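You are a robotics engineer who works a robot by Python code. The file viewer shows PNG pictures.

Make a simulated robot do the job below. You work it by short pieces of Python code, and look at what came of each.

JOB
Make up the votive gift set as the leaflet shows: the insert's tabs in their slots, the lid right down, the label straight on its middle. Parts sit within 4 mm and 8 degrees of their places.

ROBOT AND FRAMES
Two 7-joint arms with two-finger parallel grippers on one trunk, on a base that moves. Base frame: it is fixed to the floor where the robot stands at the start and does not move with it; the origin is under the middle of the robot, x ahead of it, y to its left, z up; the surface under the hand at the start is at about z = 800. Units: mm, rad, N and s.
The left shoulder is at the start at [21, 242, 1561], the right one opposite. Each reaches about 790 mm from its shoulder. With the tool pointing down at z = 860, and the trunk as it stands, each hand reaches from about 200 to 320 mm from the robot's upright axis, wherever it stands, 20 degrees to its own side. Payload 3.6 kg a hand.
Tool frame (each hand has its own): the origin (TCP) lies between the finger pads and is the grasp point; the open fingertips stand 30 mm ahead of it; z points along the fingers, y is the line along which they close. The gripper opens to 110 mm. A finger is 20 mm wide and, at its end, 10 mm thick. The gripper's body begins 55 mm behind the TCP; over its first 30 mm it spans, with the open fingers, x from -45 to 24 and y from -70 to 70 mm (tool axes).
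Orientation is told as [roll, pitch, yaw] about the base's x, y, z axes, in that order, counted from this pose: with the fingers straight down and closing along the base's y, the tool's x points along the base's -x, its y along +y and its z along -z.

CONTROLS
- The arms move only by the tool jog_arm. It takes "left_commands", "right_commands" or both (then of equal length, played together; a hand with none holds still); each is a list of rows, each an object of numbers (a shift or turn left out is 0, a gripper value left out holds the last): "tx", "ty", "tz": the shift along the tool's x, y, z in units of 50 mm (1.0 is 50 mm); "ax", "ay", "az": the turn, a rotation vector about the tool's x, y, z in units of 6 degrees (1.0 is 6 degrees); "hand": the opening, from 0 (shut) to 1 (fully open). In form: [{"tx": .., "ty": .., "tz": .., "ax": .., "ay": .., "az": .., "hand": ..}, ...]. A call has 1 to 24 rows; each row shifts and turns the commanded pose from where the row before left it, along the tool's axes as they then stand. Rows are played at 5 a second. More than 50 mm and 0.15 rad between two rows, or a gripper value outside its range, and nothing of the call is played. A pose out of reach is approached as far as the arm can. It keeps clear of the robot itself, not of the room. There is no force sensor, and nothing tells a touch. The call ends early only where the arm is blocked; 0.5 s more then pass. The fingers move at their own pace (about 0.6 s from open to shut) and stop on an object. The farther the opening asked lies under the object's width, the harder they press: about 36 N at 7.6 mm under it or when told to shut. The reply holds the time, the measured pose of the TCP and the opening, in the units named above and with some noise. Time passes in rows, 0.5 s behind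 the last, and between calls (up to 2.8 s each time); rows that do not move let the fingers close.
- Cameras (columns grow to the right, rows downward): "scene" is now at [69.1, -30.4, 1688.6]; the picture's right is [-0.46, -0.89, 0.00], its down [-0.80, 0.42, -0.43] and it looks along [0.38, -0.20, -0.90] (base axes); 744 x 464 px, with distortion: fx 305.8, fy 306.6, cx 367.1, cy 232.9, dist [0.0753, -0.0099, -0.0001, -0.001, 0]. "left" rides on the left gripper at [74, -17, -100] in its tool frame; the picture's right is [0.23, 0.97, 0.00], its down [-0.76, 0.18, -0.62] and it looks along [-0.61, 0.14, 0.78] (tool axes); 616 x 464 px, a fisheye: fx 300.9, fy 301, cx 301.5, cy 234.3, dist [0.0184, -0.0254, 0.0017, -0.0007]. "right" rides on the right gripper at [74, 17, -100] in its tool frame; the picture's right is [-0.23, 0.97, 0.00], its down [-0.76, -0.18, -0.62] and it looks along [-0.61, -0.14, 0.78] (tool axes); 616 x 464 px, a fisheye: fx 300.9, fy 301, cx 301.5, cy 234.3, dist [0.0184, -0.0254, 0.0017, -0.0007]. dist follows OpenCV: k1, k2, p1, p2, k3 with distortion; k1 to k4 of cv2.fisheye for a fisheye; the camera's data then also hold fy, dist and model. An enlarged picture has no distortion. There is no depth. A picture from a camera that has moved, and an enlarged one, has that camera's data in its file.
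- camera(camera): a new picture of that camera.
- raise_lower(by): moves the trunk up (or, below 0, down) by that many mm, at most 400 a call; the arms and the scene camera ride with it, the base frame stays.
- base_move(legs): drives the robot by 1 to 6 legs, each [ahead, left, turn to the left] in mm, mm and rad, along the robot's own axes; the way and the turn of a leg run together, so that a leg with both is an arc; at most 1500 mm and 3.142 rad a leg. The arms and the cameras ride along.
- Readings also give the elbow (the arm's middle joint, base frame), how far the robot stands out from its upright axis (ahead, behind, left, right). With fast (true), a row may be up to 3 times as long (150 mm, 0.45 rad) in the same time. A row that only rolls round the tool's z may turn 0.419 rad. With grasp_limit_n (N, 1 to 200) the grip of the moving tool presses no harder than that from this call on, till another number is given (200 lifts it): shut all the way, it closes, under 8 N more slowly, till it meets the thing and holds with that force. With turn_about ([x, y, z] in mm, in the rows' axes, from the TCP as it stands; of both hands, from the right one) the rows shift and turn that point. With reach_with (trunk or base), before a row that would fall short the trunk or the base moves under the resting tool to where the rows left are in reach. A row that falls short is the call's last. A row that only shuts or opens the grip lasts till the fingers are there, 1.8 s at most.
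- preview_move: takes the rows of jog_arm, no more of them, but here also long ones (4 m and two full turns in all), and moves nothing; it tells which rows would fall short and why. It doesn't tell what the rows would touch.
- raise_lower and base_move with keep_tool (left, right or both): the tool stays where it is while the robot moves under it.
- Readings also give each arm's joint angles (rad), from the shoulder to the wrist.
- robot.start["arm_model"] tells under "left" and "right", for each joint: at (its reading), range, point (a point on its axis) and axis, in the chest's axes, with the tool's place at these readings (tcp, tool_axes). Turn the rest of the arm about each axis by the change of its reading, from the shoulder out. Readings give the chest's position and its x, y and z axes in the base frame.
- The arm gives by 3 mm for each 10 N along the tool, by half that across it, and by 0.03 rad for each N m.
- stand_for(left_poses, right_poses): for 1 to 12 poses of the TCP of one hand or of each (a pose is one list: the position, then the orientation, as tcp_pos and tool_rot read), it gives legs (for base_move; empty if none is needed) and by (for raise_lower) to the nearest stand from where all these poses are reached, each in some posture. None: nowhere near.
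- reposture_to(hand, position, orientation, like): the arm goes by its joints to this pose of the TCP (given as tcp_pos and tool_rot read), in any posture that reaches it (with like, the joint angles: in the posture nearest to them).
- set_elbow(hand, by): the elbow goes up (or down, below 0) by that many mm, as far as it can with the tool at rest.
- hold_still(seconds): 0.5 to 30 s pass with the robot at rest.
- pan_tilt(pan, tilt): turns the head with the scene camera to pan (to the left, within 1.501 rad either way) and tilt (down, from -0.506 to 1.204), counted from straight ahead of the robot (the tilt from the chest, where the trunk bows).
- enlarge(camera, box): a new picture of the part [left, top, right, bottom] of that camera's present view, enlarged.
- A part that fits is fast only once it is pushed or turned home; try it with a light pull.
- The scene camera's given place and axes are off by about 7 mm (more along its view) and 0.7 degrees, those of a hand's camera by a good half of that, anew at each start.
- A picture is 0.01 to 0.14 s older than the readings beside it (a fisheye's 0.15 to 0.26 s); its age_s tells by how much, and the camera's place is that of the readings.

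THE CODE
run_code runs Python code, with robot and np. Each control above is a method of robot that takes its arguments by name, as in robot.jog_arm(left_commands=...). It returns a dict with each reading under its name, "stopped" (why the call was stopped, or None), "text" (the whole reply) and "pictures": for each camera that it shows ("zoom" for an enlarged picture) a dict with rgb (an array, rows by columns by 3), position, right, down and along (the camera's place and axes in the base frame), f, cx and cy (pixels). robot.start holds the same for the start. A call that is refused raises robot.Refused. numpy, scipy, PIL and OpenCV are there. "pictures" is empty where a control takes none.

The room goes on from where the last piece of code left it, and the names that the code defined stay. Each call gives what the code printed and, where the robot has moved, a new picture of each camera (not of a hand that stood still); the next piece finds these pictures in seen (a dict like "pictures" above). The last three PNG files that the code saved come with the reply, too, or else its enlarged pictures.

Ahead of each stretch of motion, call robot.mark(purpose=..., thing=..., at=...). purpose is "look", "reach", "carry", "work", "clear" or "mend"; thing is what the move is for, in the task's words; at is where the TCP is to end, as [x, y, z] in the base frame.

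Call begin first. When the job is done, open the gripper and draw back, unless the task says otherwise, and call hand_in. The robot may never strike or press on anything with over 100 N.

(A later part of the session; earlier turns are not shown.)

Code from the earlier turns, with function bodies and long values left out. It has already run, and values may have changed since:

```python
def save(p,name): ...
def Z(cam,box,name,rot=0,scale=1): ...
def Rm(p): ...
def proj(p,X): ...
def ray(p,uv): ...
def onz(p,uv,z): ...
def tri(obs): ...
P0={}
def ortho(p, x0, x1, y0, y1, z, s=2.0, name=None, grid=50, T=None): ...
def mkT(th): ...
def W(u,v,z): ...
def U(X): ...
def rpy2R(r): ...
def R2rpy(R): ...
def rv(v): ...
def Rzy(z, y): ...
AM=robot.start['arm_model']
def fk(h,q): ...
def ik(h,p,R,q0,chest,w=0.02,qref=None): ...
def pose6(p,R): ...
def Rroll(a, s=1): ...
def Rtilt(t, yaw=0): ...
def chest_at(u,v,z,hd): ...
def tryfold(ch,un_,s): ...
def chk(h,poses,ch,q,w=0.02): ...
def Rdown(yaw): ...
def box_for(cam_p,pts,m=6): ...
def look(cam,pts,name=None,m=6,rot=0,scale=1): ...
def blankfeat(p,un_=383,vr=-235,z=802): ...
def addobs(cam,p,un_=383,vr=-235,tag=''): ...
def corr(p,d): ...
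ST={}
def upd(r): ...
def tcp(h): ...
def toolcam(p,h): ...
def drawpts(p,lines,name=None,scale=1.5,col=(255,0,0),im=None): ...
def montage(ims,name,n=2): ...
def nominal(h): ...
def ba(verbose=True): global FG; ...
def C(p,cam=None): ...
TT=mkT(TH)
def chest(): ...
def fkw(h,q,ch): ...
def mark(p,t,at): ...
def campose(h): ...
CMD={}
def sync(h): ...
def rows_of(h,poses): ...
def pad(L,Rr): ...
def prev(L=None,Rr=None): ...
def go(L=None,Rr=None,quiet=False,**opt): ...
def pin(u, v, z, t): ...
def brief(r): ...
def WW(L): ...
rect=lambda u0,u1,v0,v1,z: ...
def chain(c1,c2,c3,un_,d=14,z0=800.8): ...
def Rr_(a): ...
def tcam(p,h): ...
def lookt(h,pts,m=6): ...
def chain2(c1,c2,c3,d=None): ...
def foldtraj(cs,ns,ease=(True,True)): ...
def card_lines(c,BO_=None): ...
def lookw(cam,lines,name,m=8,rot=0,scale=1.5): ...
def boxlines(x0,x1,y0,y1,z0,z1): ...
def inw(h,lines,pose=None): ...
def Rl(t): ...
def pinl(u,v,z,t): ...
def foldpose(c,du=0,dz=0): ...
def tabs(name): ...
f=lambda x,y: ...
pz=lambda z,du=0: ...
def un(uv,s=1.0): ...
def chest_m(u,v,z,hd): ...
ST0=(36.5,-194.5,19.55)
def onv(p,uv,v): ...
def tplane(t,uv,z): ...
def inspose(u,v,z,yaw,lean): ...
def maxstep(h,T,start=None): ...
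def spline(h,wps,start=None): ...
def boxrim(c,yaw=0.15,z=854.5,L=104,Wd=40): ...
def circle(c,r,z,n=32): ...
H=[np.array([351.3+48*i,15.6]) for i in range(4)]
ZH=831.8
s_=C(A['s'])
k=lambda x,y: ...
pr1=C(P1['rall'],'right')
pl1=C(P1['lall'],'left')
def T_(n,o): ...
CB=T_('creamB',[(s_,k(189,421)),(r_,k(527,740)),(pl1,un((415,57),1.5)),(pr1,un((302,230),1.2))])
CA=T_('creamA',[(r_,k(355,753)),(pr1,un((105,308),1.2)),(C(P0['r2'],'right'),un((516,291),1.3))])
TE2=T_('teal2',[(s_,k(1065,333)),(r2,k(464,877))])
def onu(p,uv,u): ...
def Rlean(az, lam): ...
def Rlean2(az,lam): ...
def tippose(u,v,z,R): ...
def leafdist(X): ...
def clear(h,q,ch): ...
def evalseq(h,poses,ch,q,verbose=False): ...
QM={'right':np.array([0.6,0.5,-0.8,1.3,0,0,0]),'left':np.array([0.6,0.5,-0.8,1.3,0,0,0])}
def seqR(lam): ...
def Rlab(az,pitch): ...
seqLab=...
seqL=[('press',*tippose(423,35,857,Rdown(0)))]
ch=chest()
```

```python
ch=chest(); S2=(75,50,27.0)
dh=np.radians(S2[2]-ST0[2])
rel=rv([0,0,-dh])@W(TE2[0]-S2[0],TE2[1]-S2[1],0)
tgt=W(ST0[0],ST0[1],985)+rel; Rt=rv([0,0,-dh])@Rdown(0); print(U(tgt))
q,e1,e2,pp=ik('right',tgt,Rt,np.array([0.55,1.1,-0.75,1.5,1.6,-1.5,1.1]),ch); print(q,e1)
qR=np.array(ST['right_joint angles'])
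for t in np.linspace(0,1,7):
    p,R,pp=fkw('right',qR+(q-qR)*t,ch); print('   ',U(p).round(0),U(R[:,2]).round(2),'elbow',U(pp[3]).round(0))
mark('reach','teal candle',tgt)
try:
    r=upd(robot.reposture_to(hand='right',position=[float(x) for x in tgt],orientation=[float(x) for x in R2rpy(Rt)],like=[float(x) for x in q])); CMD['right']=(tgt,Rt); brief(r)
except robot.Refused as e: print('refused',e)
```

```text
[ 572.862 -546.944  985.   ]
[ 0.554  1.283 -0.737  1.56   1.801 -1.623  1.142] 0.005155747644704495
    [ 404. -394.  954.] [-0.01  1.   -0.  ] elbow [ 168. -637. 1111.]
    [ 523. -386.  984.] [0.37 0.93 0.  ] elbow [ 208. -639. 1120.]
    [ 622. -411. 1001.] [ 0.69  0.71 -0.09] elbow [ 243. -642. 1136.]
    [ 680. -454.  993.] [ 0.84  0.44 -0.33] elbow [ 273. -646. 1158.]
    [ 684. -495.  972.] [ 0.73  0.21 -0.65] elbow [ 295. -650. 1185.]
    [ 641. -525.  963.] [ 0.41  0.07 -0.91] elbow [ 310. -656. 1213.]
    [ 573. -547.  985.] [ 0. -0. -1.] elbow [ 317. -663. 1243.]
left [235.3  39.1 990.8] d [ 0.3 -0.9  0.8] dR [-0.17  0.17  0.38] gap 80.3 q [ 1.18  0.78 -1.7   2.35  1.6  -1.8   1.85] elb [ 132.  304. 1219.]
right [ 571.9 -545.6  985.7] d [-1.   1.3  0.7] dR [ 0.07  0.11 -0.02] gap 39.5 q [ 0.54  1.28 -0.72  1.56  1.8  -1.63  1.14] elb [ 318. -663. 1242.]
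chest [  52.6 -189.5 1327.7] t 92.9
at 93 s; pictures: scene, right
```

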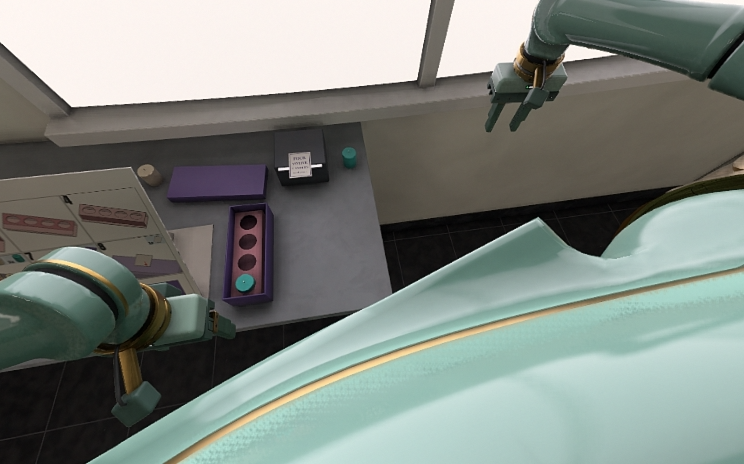

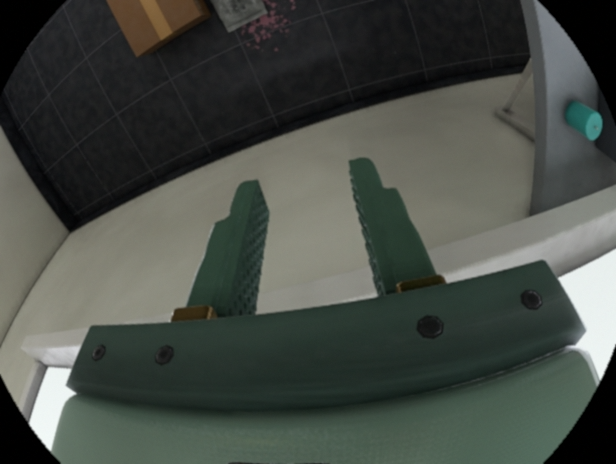

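```python
mark('reach','teal candle',W(TE2[0],TE2[1],905))
r=upd(robot.base_move(legs=[[132,209.4,float(dh)]])); sync('left'); sync('right'); brief(r); print(ST['robot x, y, heading'],ST['stands out'])
r=upd(robot.raise_lower(by=-80)); sync('left'); sync('right'); brief(r)
pr=lookw('right',[circle(TE2,17.5,841.5),circle(TE2,17.5,800)],'a.png',rot=180,m=30); print(U(campose('right')[0]))
ps=look('scene',[(315,-35,800),(530,-35,800),(315,55,855),(530,55,855)],'b.png',m=5,scale=1.5)
```

```text
left [242.3 308.2 989.6] d [-0.3 -0.3 -0. ] dR [-0.04 -0.   -0.12] gap 80.3 q [ 1.18  0.78 -1.7   2.35  1.6  -1.8   1.84] elb [ 102.  560. 1217.]
right [ 654.5 -226.1  984.9] d [-0.4 -0.5 -0. ] dR [-0.05 -0.09  0.06] gap 39.5 q [ 0.54  1.28 -0.72  1.56  1.8  -1.63  1.14] elb [ 416. -379. 1242.]
chest [  91.1   59.4 1326.6] t 95.2
[88.5, 24.5, 0.139] [448.0, 315.0, 505.0, 599.0]
left [241.4 307.9 911.3] d [-0.1  0.5  0.5] dR [ 0.02 -0.03 -0.06] gap 80.3 q [ 1.32  0.76 -1.83  2.41  1.56 -1.73  1.91] elb [ 129.  567. 1155.]
right [ 654.3 -228.3  906.2] d [ 0.4 -0.1  0.1] dR [-0.03 -0.06  0.04] gap 39.5 q [ 0.54  1.35 -0.73  1.63  1.81 -1.56  1.14] elb [ 423. -382. 1178.]
chest [ 105.6   64.9 1245.5] t 96.8
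[ 653.553 -228.161  905.931]
at 97 s; pictures: scene, right, left, a.png, b.png
```

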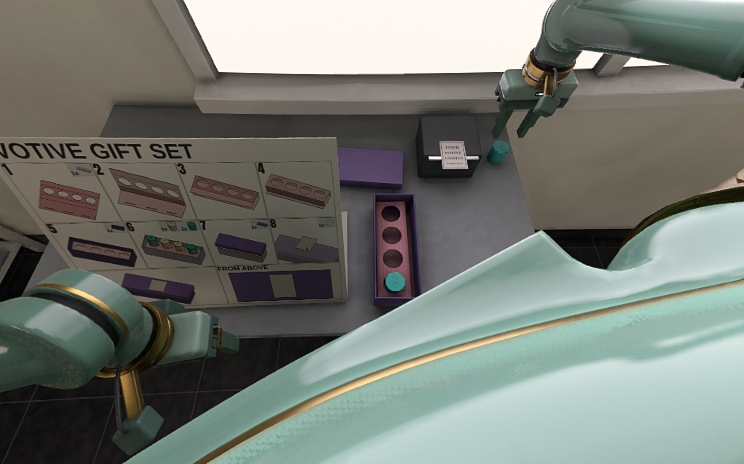

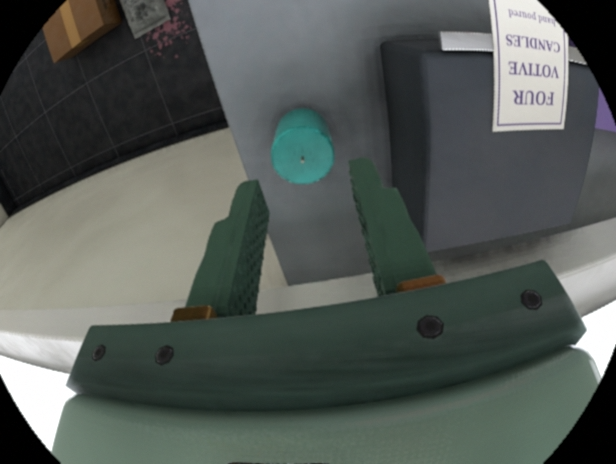

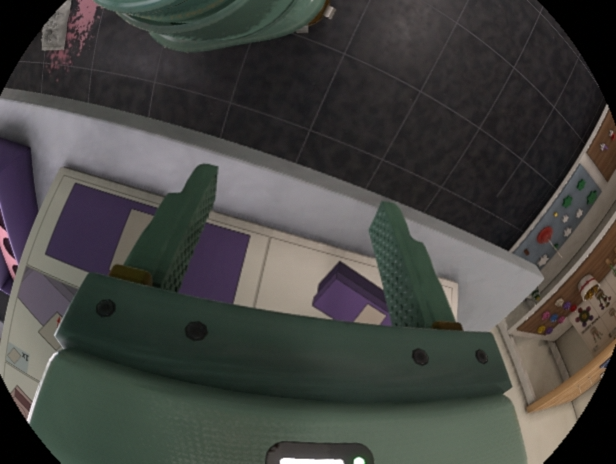

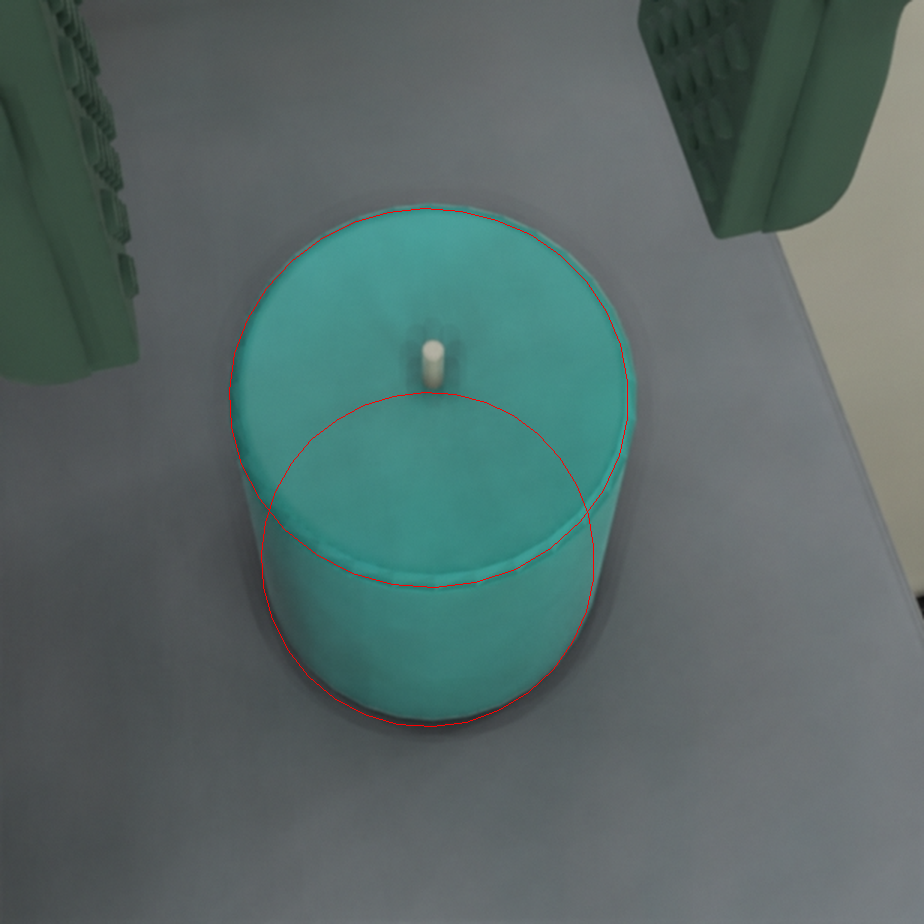

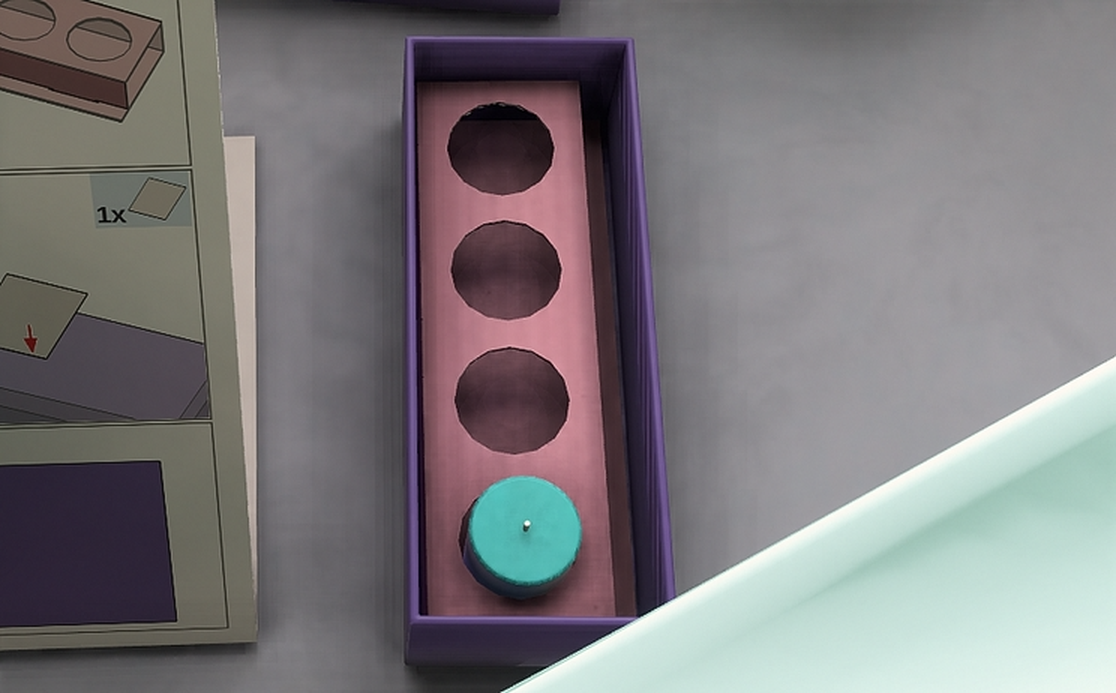

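```python
ortho(C(ps),310,540,-40,60,ZH,4,'b.png',grid=10,T=TT)
Rg=Rdown(0); pg=W(652.6,-230.3,860.7)
L=spline('right',[(pg+W(0.3,0.5,22),Rg,48,3),(pg,Rg,48,4)])
L2=spline('right',[(pg+W(-2,0,45),Rg,None,4),(W(600,-190,950),Rg,None,4),(W(510,-20,940),Rg,None,6),(W(H[3][0],H[3][1],922),Rg,None,3),(W(H[3][0],H[3][1],899),Rg,None,3)],start=(pg,Rg))
for x in L2: print(U(x[0]).round(0),end='')
prev(None,L+L2)
```

```text
[ 652. -230.  866.][ 652. -230.  878.][ 651. -230.  892.][ 651. -230.  906.][ 645. -227.  919.][ 632. -217.  933.][ 615. -204.  945.][ 600. -190.  950.][ 585. -170.  950.][ 568. -140.  949.][ 550. -106.  947.][533. -72. 945.][520. -42. 943.][510. -20. 940.][503.  -4. 936.][498.  10. 929.][495.  16. 922.][495.  16. 913.][495.  16. 903.][495.  16. 899.]preview: every row is in reach
at 97 s; pictures: scene, b.png
```

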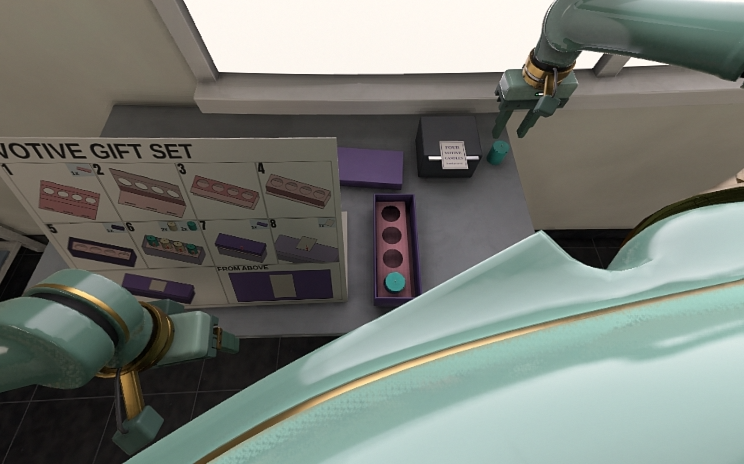

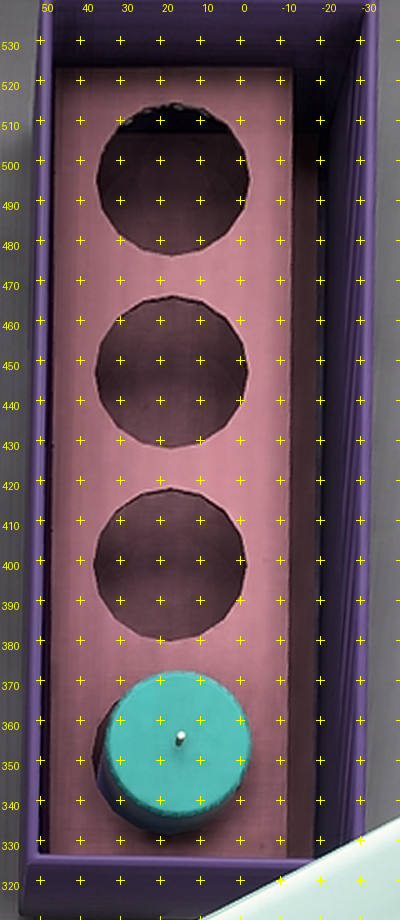

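```python
H=[np.array([351.2+48*i,16.6-0.15*i]) for i in range(4)]
mark('reach','teal candle',pg)
go(None,L,quiet=True)
go(None,[(pg,Rg,0)],grasp_limit_n=16)
L2=spline('right',[(pg+W(-2,0,45),Rg,None,4),(W(600,-190,950),Rg,None,4),(W(510,-20,940),Rg,None,6),(W(H[3][0],H[3][1],922),Rg,None,3),(W(H[3][0],H[3][1],897.5),Rg,None,4)])
mark('carry','teal candle',L2[-1][0])
go(None,L2)
pl=look('right',[U(x) for x in circle(H[3],19,ZH)+circle(H[3],19,ZH+35)],'a.png',rot=180,m=8,scale=1.5); print(U(campose('right')[0]))
ps=look('scene',[U(x) for x in circle(H[3],30,ZH)+circle(H[3],19,ZH+35)],'b.png',m=8,scale=1.5)
```

```text
left [242.6 307.3 910.1] d [ 1.  -0.1 -0.7] dR [ 0.    0.08 -0.06] gap 80.3 q [ 1.32  0.76 -1.83  2.41  1.56 -1.73  1.91] elb [ 125.  568. 1153.]
right [ 653.5 -229.7  858.5] d [ 0.9  0.6 -2.2] dR [-0.11 -0.    0.15] gap 34.3 q [ 0.49  1.28 -0.75  1.55  1.72 -1.47  1.08] elb [ 423. -372. 1151.]
chest [ 106.4   66.4 1246.5] t 99.9
left [242.7 307.4 910.1] d [ 1.1 -0.1 -0.7] dR [ 0.    0.08 -0.06] gap 80.3 q [ 1.32  0.76 -1.83  2.41  1.56 -1.73  1.91] elb [ 125.  568. 1153.]
right [494.8  16.  896.1] d [-0.4 -0.2 -1.4] dR [0.23 0.17 0.15] gap 34.3 q [ 0.72  0.87 -1.    2.14  1.66 -2.05  2.23] elb [ 462. -268. 1072.]
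chest [ 106.6   66.5 1246.2] t 104.5
[495.212  16.737 897.132]
at 104 s; pictures: scene, right, a.png, b.png
```

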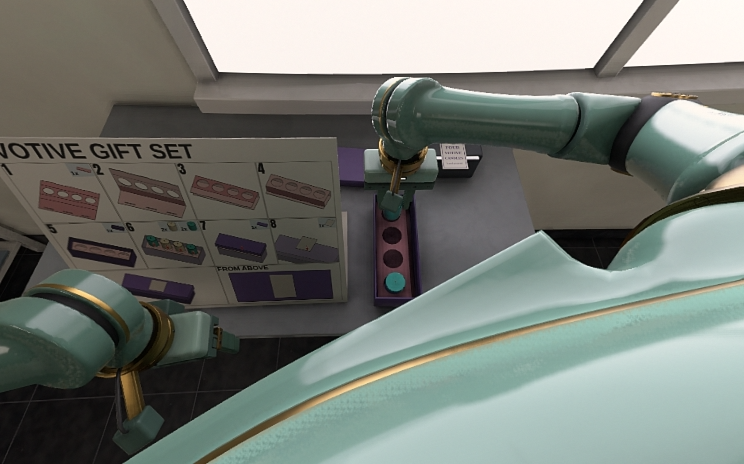

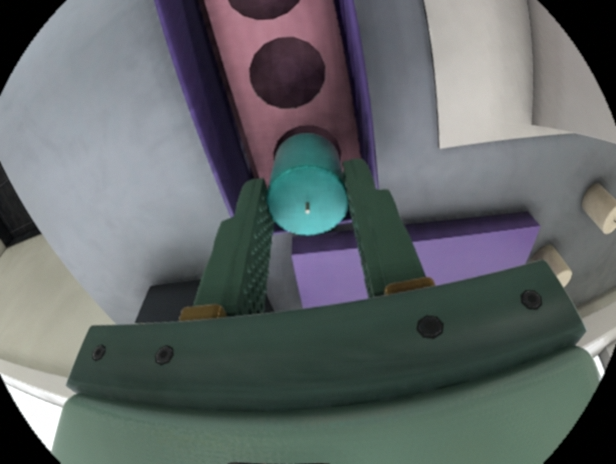

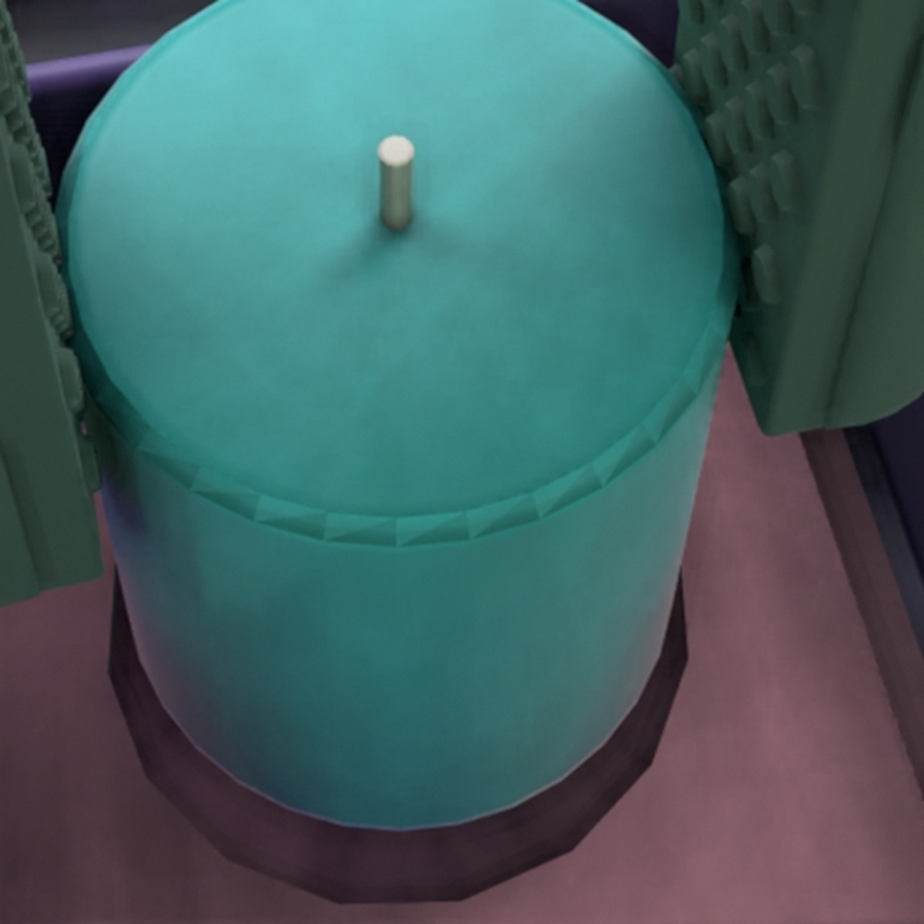

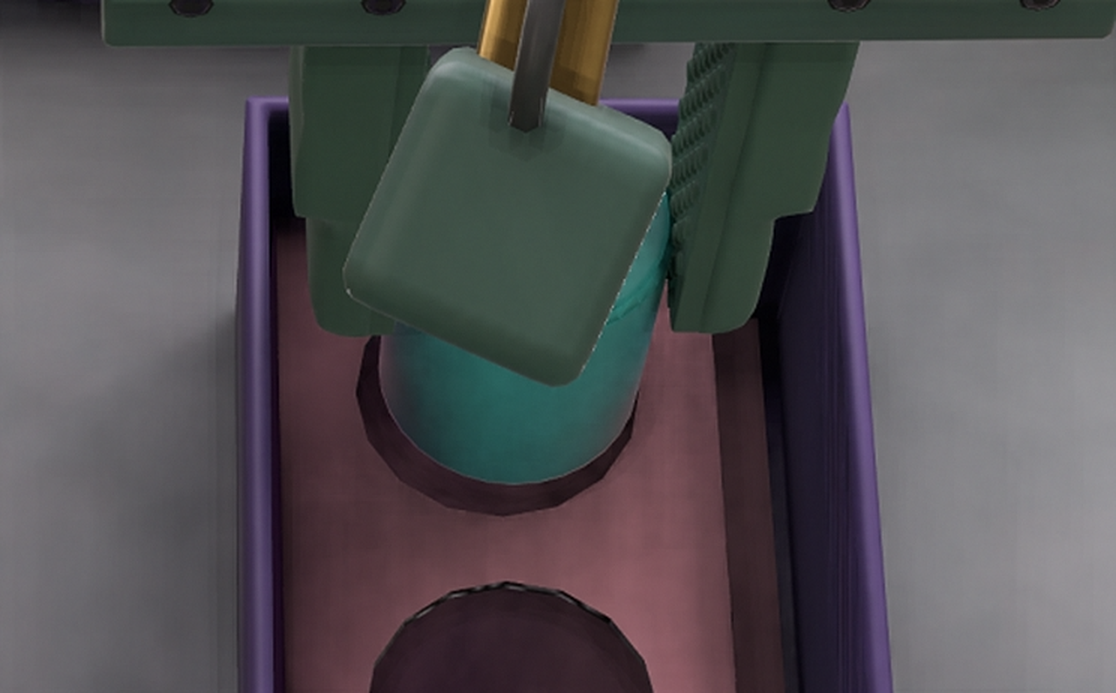

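```python
p0,R0_=CMD['right']
L=spline('right',[(p0+W(-1.6,0.6,-3),R0_,None,3),(p0+W(-1.6,0.6,-11),R0_,None,4),(p0+W(-1.6,0.6,-32),R0_,None,5)])
mark('carry','teal candle',L[-1][0])
go(None,L)
pl=look('right',[U(x) for x in circle(H[3],40,ZH)+circle(H[3],40,ZH+22)],'a.png',rot=180,m=8,scale=1.5); print(U(campose('right')[0]))
```

```text
left [242.6 307.3 910.1] d [ 1.  -0.1 -0.7] dR [ 0.    0.08 -0.06] gap 80.3 q [ 1.32  0.76 -1.83  2.41  1.56 -1.73  1.91] elb [ 125.  568. 1153.]
right [493.6  16.7 864.2] d [-0.  -0.1 -1.3] dR [0.23 0.29 0.15] gap 34.3 q [ 0.65  0.84 -1.01  2.07  1.55 -1.97  2.15] elb [ 451. -269. 1055.]
chest [ 106.5   66.6 1246.2] t 107.3
[494.611  16.292 863.694]
at 107 s; pictures: scene, right, a.png
```

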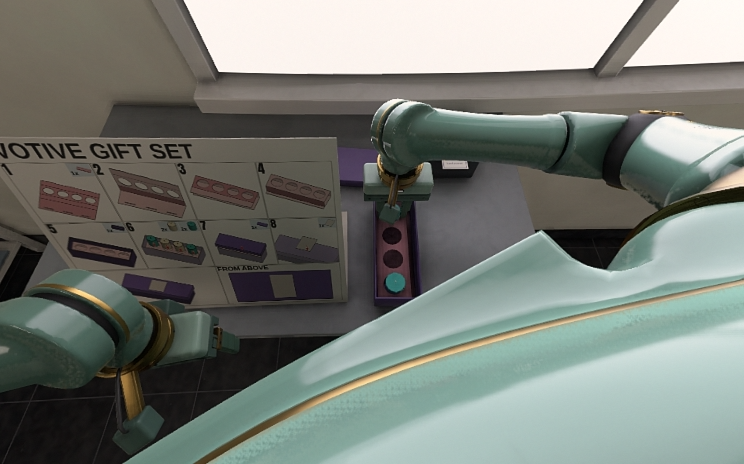

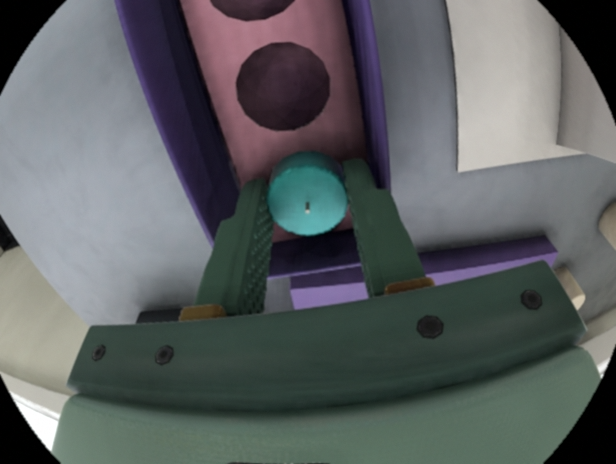

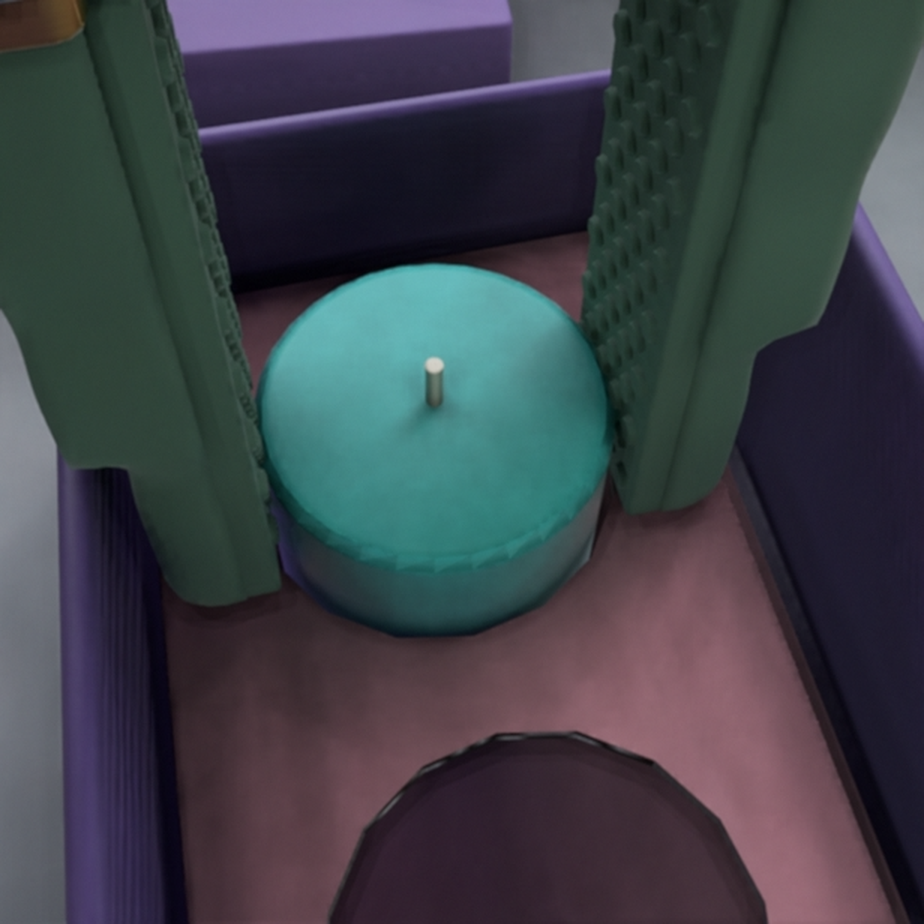

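```python
p0,R0_=CMD['right']
mark('clear','teal candle',p0+W(0,0,40))
go(None,[(p0-[0,0,0.5],R0_,39.5),(p0-[0,0,0.5],R0_,39.5)],quiet=True)
def corner(u,v,z,R): return W(u,v,z)-R@np.array([10,0,30.]),R
def sim(h,T,step=2):
    ch=chest(); q=np.array(ST[h+'_joint angles']); out=[]
    for i,(p,R,_) in enumerate(T):
        q,e1,e2,pts=ik(h,p,R,q,ch)
        if i%step==0 or i==len(T)-1: print(i,U(p).round(0),q.round(2),'err %.1f'%max(e1,e2*100),'clear %.0f'%clear(h,q,ch),'elb',U(pts[3]).round(0))
RB_=Rlean(82,38)
L=spline('right',[(p0+W(0,0,34),R0_,39.5,4),(*corner(540,45,885,Rlean(25,16)),50,5),(*corner(630,170,885,Rlean(68,34)),50,7),(*corner(CB[0]-1.5,CB[1]-12,856,RB_),50,5)]); print(len(L))
sim('right',L); prev(None,L)
```

```text
21
0 [494.  17. 869.] [ 0.66  0.84 -1.01  2.08  1.56 -1.99  2.16] err 0.0 clear 24 elb [ 452. -270. 1061.]
2 [494.  17. 891.] [ 0.71  0.86 -1.01  2.12  1.65 -2.05  2.22] err 0.0 clear 26 elb [ 460. -271. 1071.]
4 [497.  18. 904.] [ 0.74  0.86 -1.01  2.15  1.67 -2.07  2.23] err 0.0 clear 28 elb [ 464. -270. 1077.]
6 [517.  29. 913.] [ 0.74  0.85 -0.99  2.16  1.56 -2.06  2.02] err 0.0 clear 27 elb [ 465. -266. 1075.]
8 [541.  46. 917.] [ 0.73  0.83 -0.97  2.14  1.37 -1.95  1.73] err 0.0 clear 25 elb [ 463. -263. 1070.]
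10 [566.  71. 917.] [ 0.72  0.81 -0.94  2.07  1.26 -1.74  1.35] err 0.0 clear 27 elb [ 463. -258. 1067.]
12 [593. 108. 916.] [ 0.75  0.76 -0.92  1.93  1.2  -1.52  0.95] err 0.0 clear 32 elb [ 468. -241. 1062.]
14 [617. 146. 916.] [ 0.79  0.68 -0.92  1.77  1.22 -1.34  0.59] err 0.0 clear 46 elb [ 474. -216. 1058.]
16 [635. 178. 912.] [ 0.84  0.6  -0.92  1.6   1.28 -1.24  0.3 ] err 0.0 clear 65 elb [ 480. -189. 1057.]
18 [651. 210. 896.] [ 0.88  0.48 -0.91  1.38  1.37 -1.17  0.01] err 0.0 clear 86 elb [ 482. -152. 1054.]
20 [658. 225. 886.] [ 0.9   0.42 -0.91  1.25  1.42 -1.13 -0.15] err 0.0 clear 87 elb [ 482. -132. 1053.]
preview: every row is in reach
at 108 s; pictures: scene, right
```

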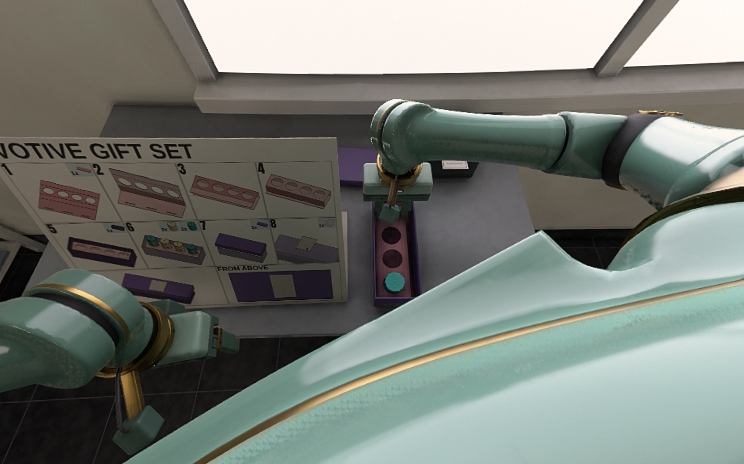

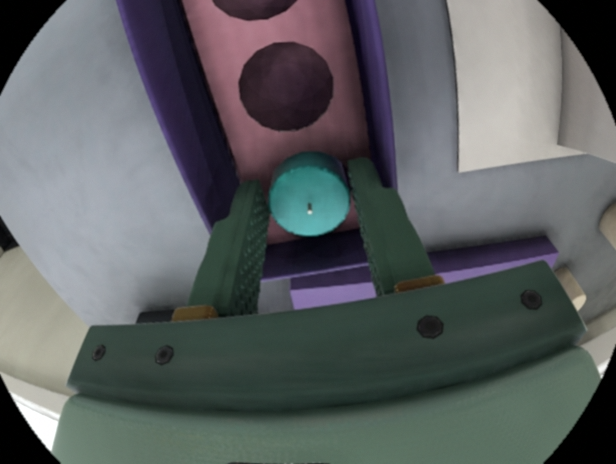

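```python
mark('reach','cream candle',L[-1][0])
go(None,L)
pr=lookw('right',[circle(CB,17.5,841.5),circle(CB,17.5,800)],'a.png',rot=180,m=30); print(U(campose('right')[0]))
pa=lookw('right',[circle(CA,17.5,841.5),circle(CA,17.5,800)],'b.png',rot=180,m=20)
```

```text
left [242.7 307.4 910.1] d [ 1.1 -0.1 -0.7] dR [ 0.    0.08 -0.06] gap 80.3 q [ 1.32  0.76 -1.83  2.4   1.56 -1.73  1.91] elb [ 125.  569. 1155.]
right [656.8 225.7 884.1] d [-0.9  0.6 -1.7] dR [-0.25 -0.06  0.07] gap 50.1 q [ 0.9   0.42 -0.9   1.25  1.41 -1.14 -0.14] elb [ 481. -131. 1051.]
chest [ 107.1   66.5 1247.2] t 112.7
[656.328 226.29  885.203]
at 113 s; pictures: scene, right, a.png, b.png
```

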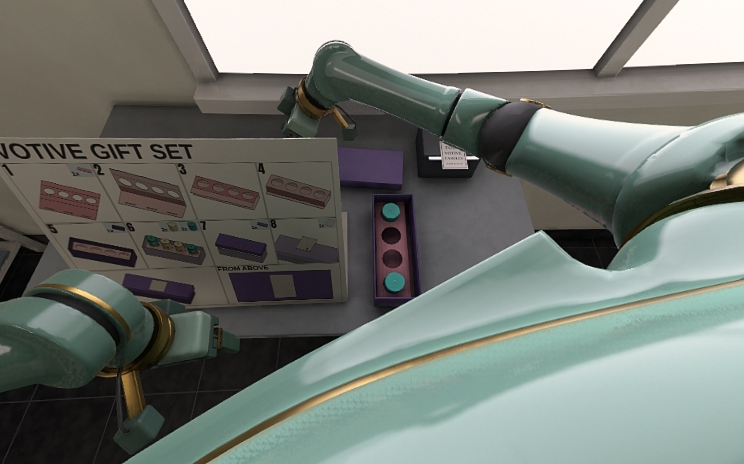

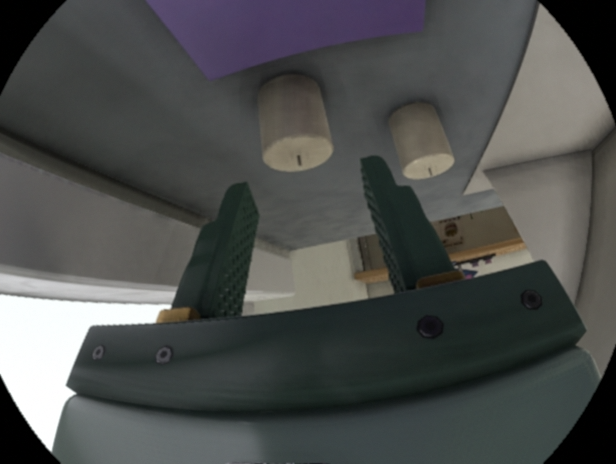

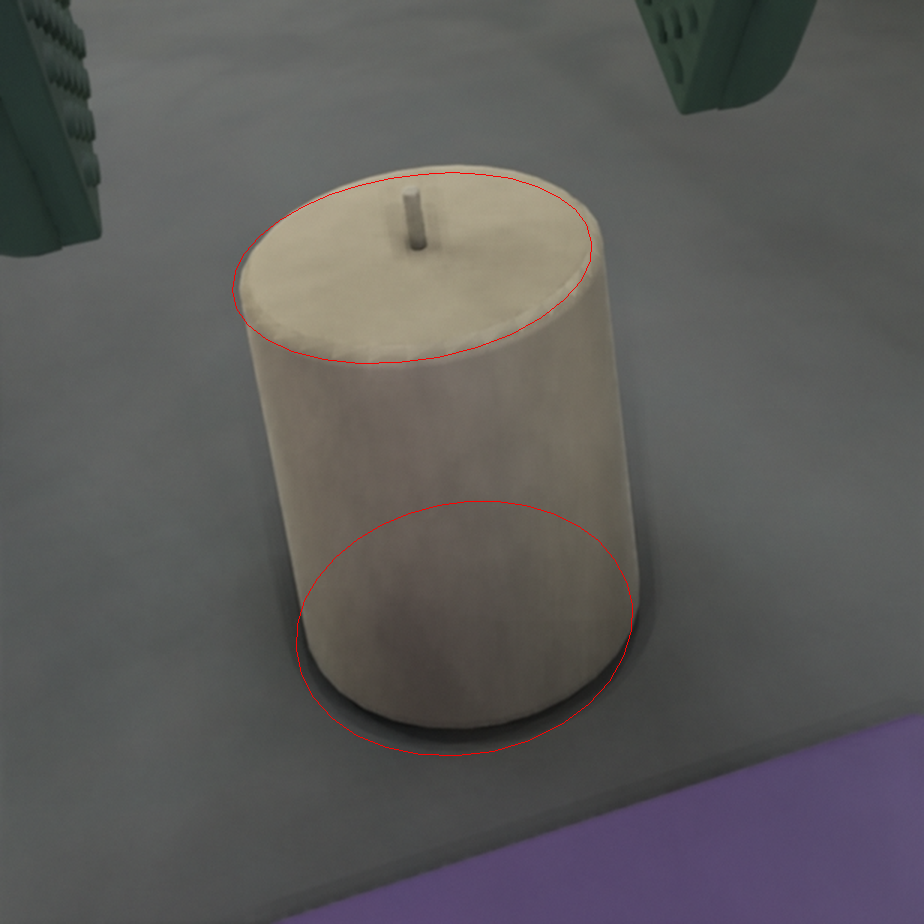

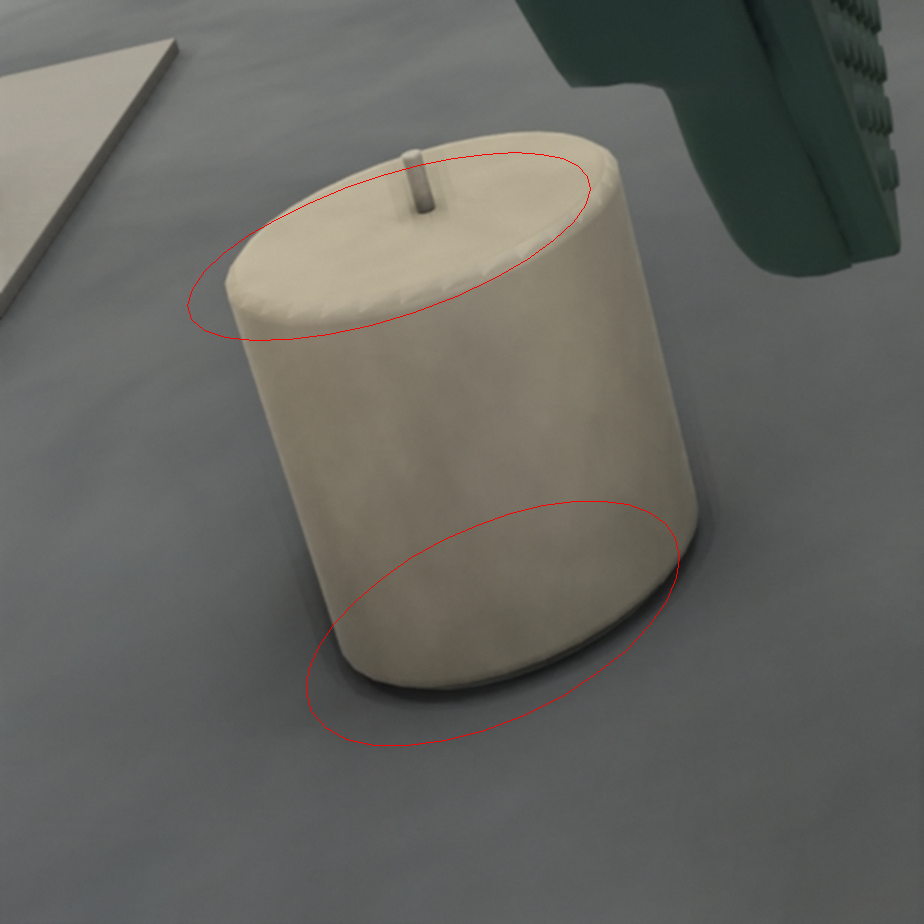

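```python
print(U(onz(C(pr),un((418,246),1.5),841.8)),U(onz(C(pa),un((425,208),1.5),841.8)))
CB=T_('creamB',[(s_,k(189,421)),(pl1,un((415,57),1.5)),(C(pr),un((418,246),1.5)),(C(pr),un((418,246),1.5))])
CA=T_('creamA',[(pr1,un((105,308),1.2)),(C(P0['r2'],'right'),un((516,291),1.3)),(C(pa),un((425,208),1.5)),(C(pa),un((425,208),1.5))])
pg,Rg=corner(CB[0]+1.1,CB[1]-0.8,833.0,RB_)
L=spline('right',[(pg,Rg,50,5)])
mark('reach','cream candle',pg)
go(None,L)
pr=lookw('right',[circle(CB,17.5,841.5),circle(CB,17.5,800)],'a.png',rot=180,m=30); print(U(campose('right')[0]))
```

```text
[661.851 248.468 841.8  ] [591.703 303.968 841.8  ]
creamB [661.3 248.6 840.7] [1.6 1.2 1.1 1.1]
creamA [591.2 305.1 841. ] [0.8 0.9 0.4 0.4]
left [242.7 307.4 910.1] d [ 1.1 -0.1 -0.7] dR [ 0.    0.08 -0.06] gap 80.3 q [ 1.32  0.76 -1.83  2.4   1.56 -1.73  1.9 ] elb [ 125.  568. 1155.]
right [661.  238.6 862.2] d [ 0.   1.3 -0.6] dR [-0.25 -0.06  0.07] gap 50.1 q [ 0.9   0.35 -0.91  1.12  1.39 -1.08 -0.23] elb [ 478. -111. 1046.]
chest [ 107.1   66.5 1247.2] t 114.2
[660.943 238.508 862.891]
at 114 s; pictures: scene, right, a.png
```

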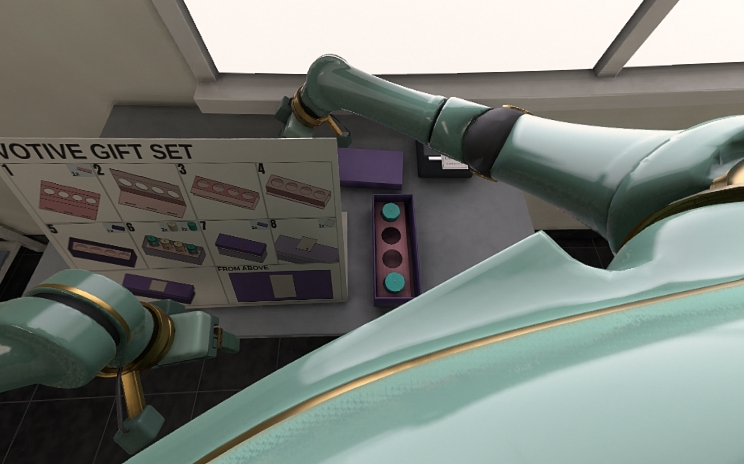

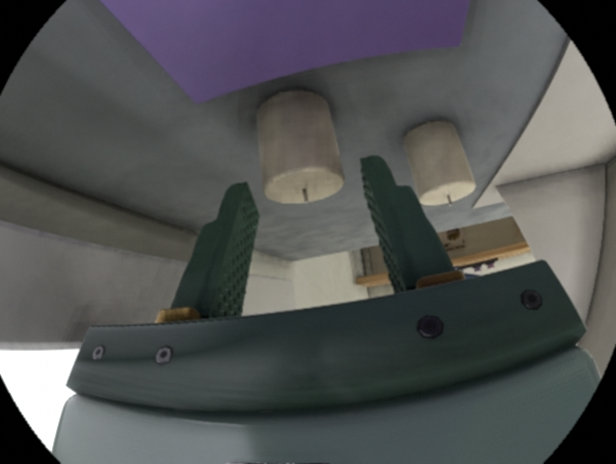

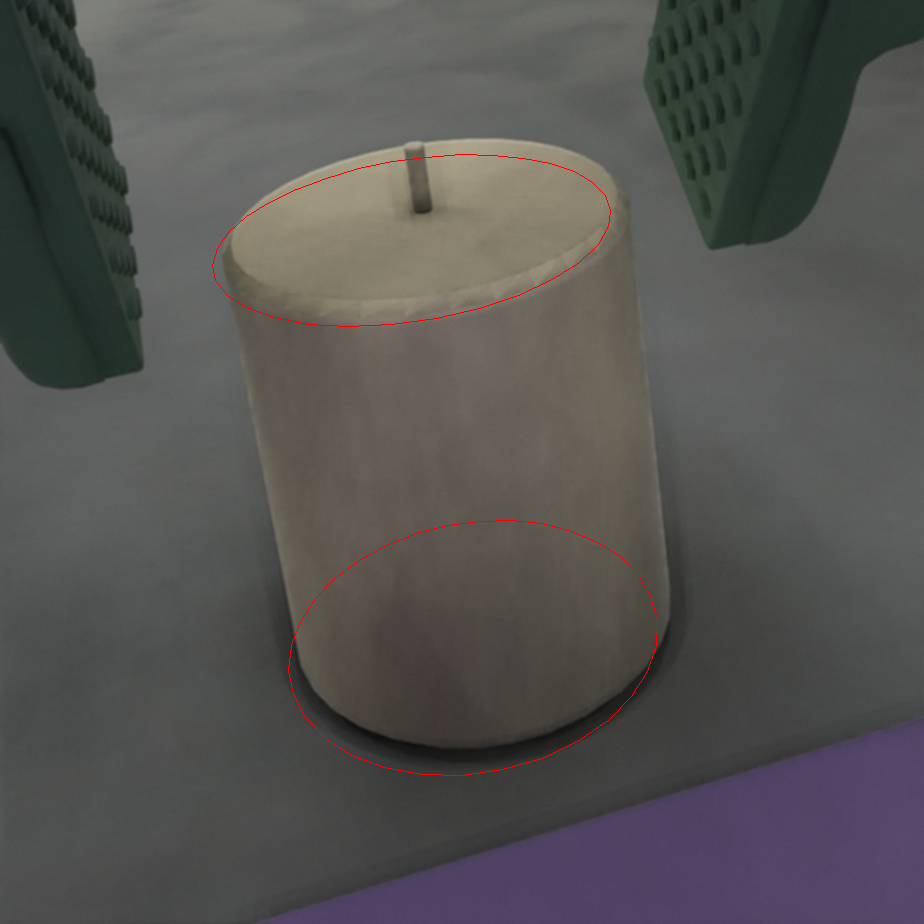

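```python
go(None,[(pg,Rg,0)],grasp_limit_n=22)
RP=Rlean(90,38)
L=spline('right',[(*corner(CB[0]-3,CB[1]-6,868,RB_),None,4),(*corner(590,120,905,Rlean(85,38)),None,6),(*corner(480,28,903,RP),None,5),(*corner(H[2][0],H[2][1],890,RP),None,4)])
sim('right',L,4); prev(None,L)
mark('carry','cream candle',L[-1][0])
go(None,L)
pts_=[U(x) for x in circle(H[2],40,ZH)+circle(H[2],20,ZH+70)]
pr=look('right',pts_,'a.png',rot=180,m=8,scale=1.5); print(U(campose('right')[0]))
ps=look('scene',pts_,'b.png',m=8,scale=1.5)
```

```text
left [242.7 307.5 910.1] d [ 1.1  0.  -0.7] dR [ 0.    0.08 -0.06] gap 80.3 q [ 1.32  0.76 -1.83  2.4   1.56 -1.73  1.9 ] elb [ 126.  564. 1154.]
right [659.8 238.2 862.8] d [-1.1  0.9  0. ] dR [-0.08 -0.03 -0.07] gap 34.3 q [ 0.9   0.35 -0.9   1.13  1.39 -1.08 -0.23] elb [ 478. -113. 1048.]
chest [ 107.1   66.5 1247.2] t 116.1
0 [661. 237. 867.] [ 0.9   0.36 -0.9   1.14  1.4  -1.09 -0.22] err 0.0 clear 82 elb [ 478. -113. 1049.]
4 [653. 224. 906.] [ 0.91  0.45 -0.9   1.33  1.42 -1.18 -0.08] err 0.0 clear 86 elb [ 486. -139. 1058.]
8 [604. 132. 933.] [ 0.76  0.78 -0.86  1.78  1.49 -1.21  0.04] err 0.0 clear 76 elb [ 471. -247. 1070.]
12 [520.  44. 934.] [ 0.5   1.13 -0.8   2.17  1.46 -1.02  0.01] err 0.0 clear 74 elb [ 429. -347. 1113.]
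16 [458.   9. 926.] [ 0.3   1.3  -0.81  2.36  1.26 -0.83  0.07] err 0.0 clear 96 elb [ 406. -383. 1148.]
18 [447.   6. 920.] [ 0.26  1.31 -0.81  2.38  1.2  -0.81  0.09] err 0.0 clear 98 elb [ 402. -386. 1149.]
preview: every row is in reach
left [242.6 307.3 910.1] d [ 1.  -0.1 -0.7] dR [ 0.    0.08 -0.06] gap 80.3 q [ 1.32  0.76 -1.83  2.4   1.56 -1.73  1.9 ] elb [ 126.  564. 1154.]
right [446.4   5.7 918.7] d [-0.8  0.  -1.1] dR [-0.01 -0.    0.1 ] gap 34.3 q [ 0.25  1.3  -0.81  2.39  1.2  -0.81  0.09] elb [ 402. -388. 1147.]
chest [ 107.    66.3 1247.2] t 120.4
[446.459   5.715 918.895]
at 120 s; pictures: scene, right, a.png, b.png
```

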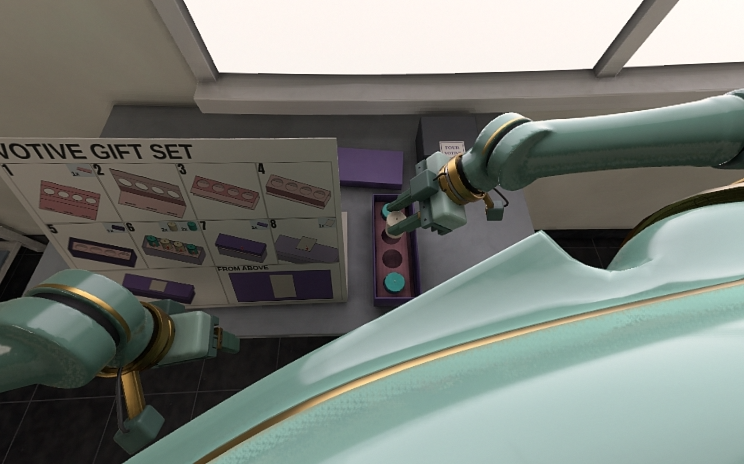

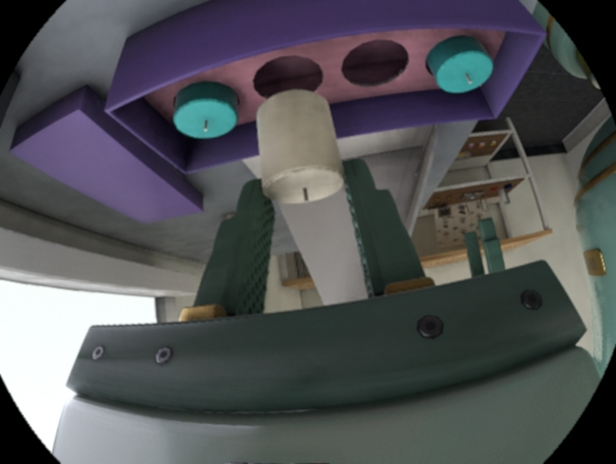

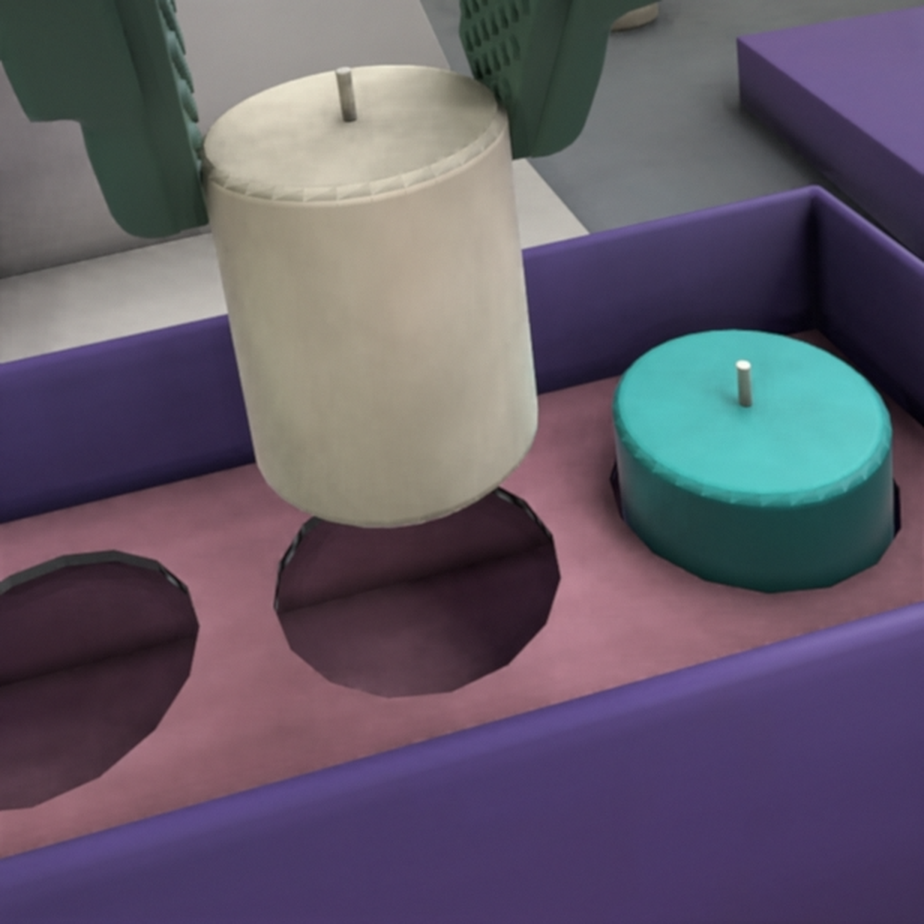

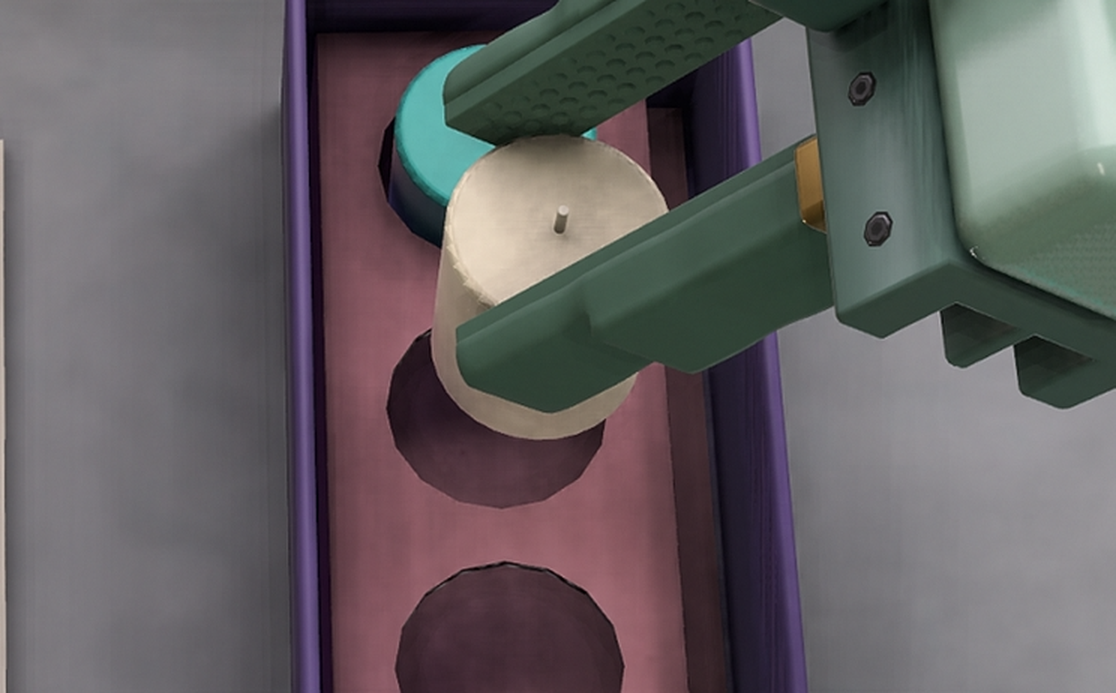

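```python
qr=C(pr); qs=C(ps); k15=lambda x,y:(x/1.5,y/1.5)
hr=(onz(qr,un((275,604),1.5),ZH)+onz(qr,un((560,574),1.5),ZH))/2; print('hole hand',U(hr),np.linalg.norm(onz(qr,un((275,604),1.5),ZH)-onz(qr,un((560,574),1.5),ZH)))
a=U(onz(qs,k15(387,405),ZH)); b=U(onz(qs,k15(502,507),ZH)); hs=W(b[0]+19,a[1]-19,ZH); print('hole scene',U(hs),a,b)
qs2=dict(qs); qs2['position']=qs['position']+hr-hs
X,e=tri([(qr,un((349,119),1.5)),(qs2,k15(560,229))]); print('wick',U(X),e,'offset',U(X-hr))
c=U(X)
im1=drawpts(qr,[circle(U(hr),19,ZH),circle(c,17.5,c[2]-1),circle(c,17.5,c[2]-41)],None,1.5).rotate(180)
im2=drawpts(qs2,[circle(U(hr),19,ZH),circle(c,17.5,c[2]-1),circle(c,17.5,c[2]-41)],None,1.5)
im1.save('a.png'); im2.save('b.png')
```

```text
hole hand [446.302  16.611 831.8  ] 37.704835672406006
hole scene [446.74   18.457 831.8  ] [447.229  37.457 831.8  ] [427.74   18.426 831.8  ]
wick [445.417  12.133 900.045] [0.805 0.805] offset [-0.885 -4.478 68.245]
at 120 s; pictures: a.png, b.png
```

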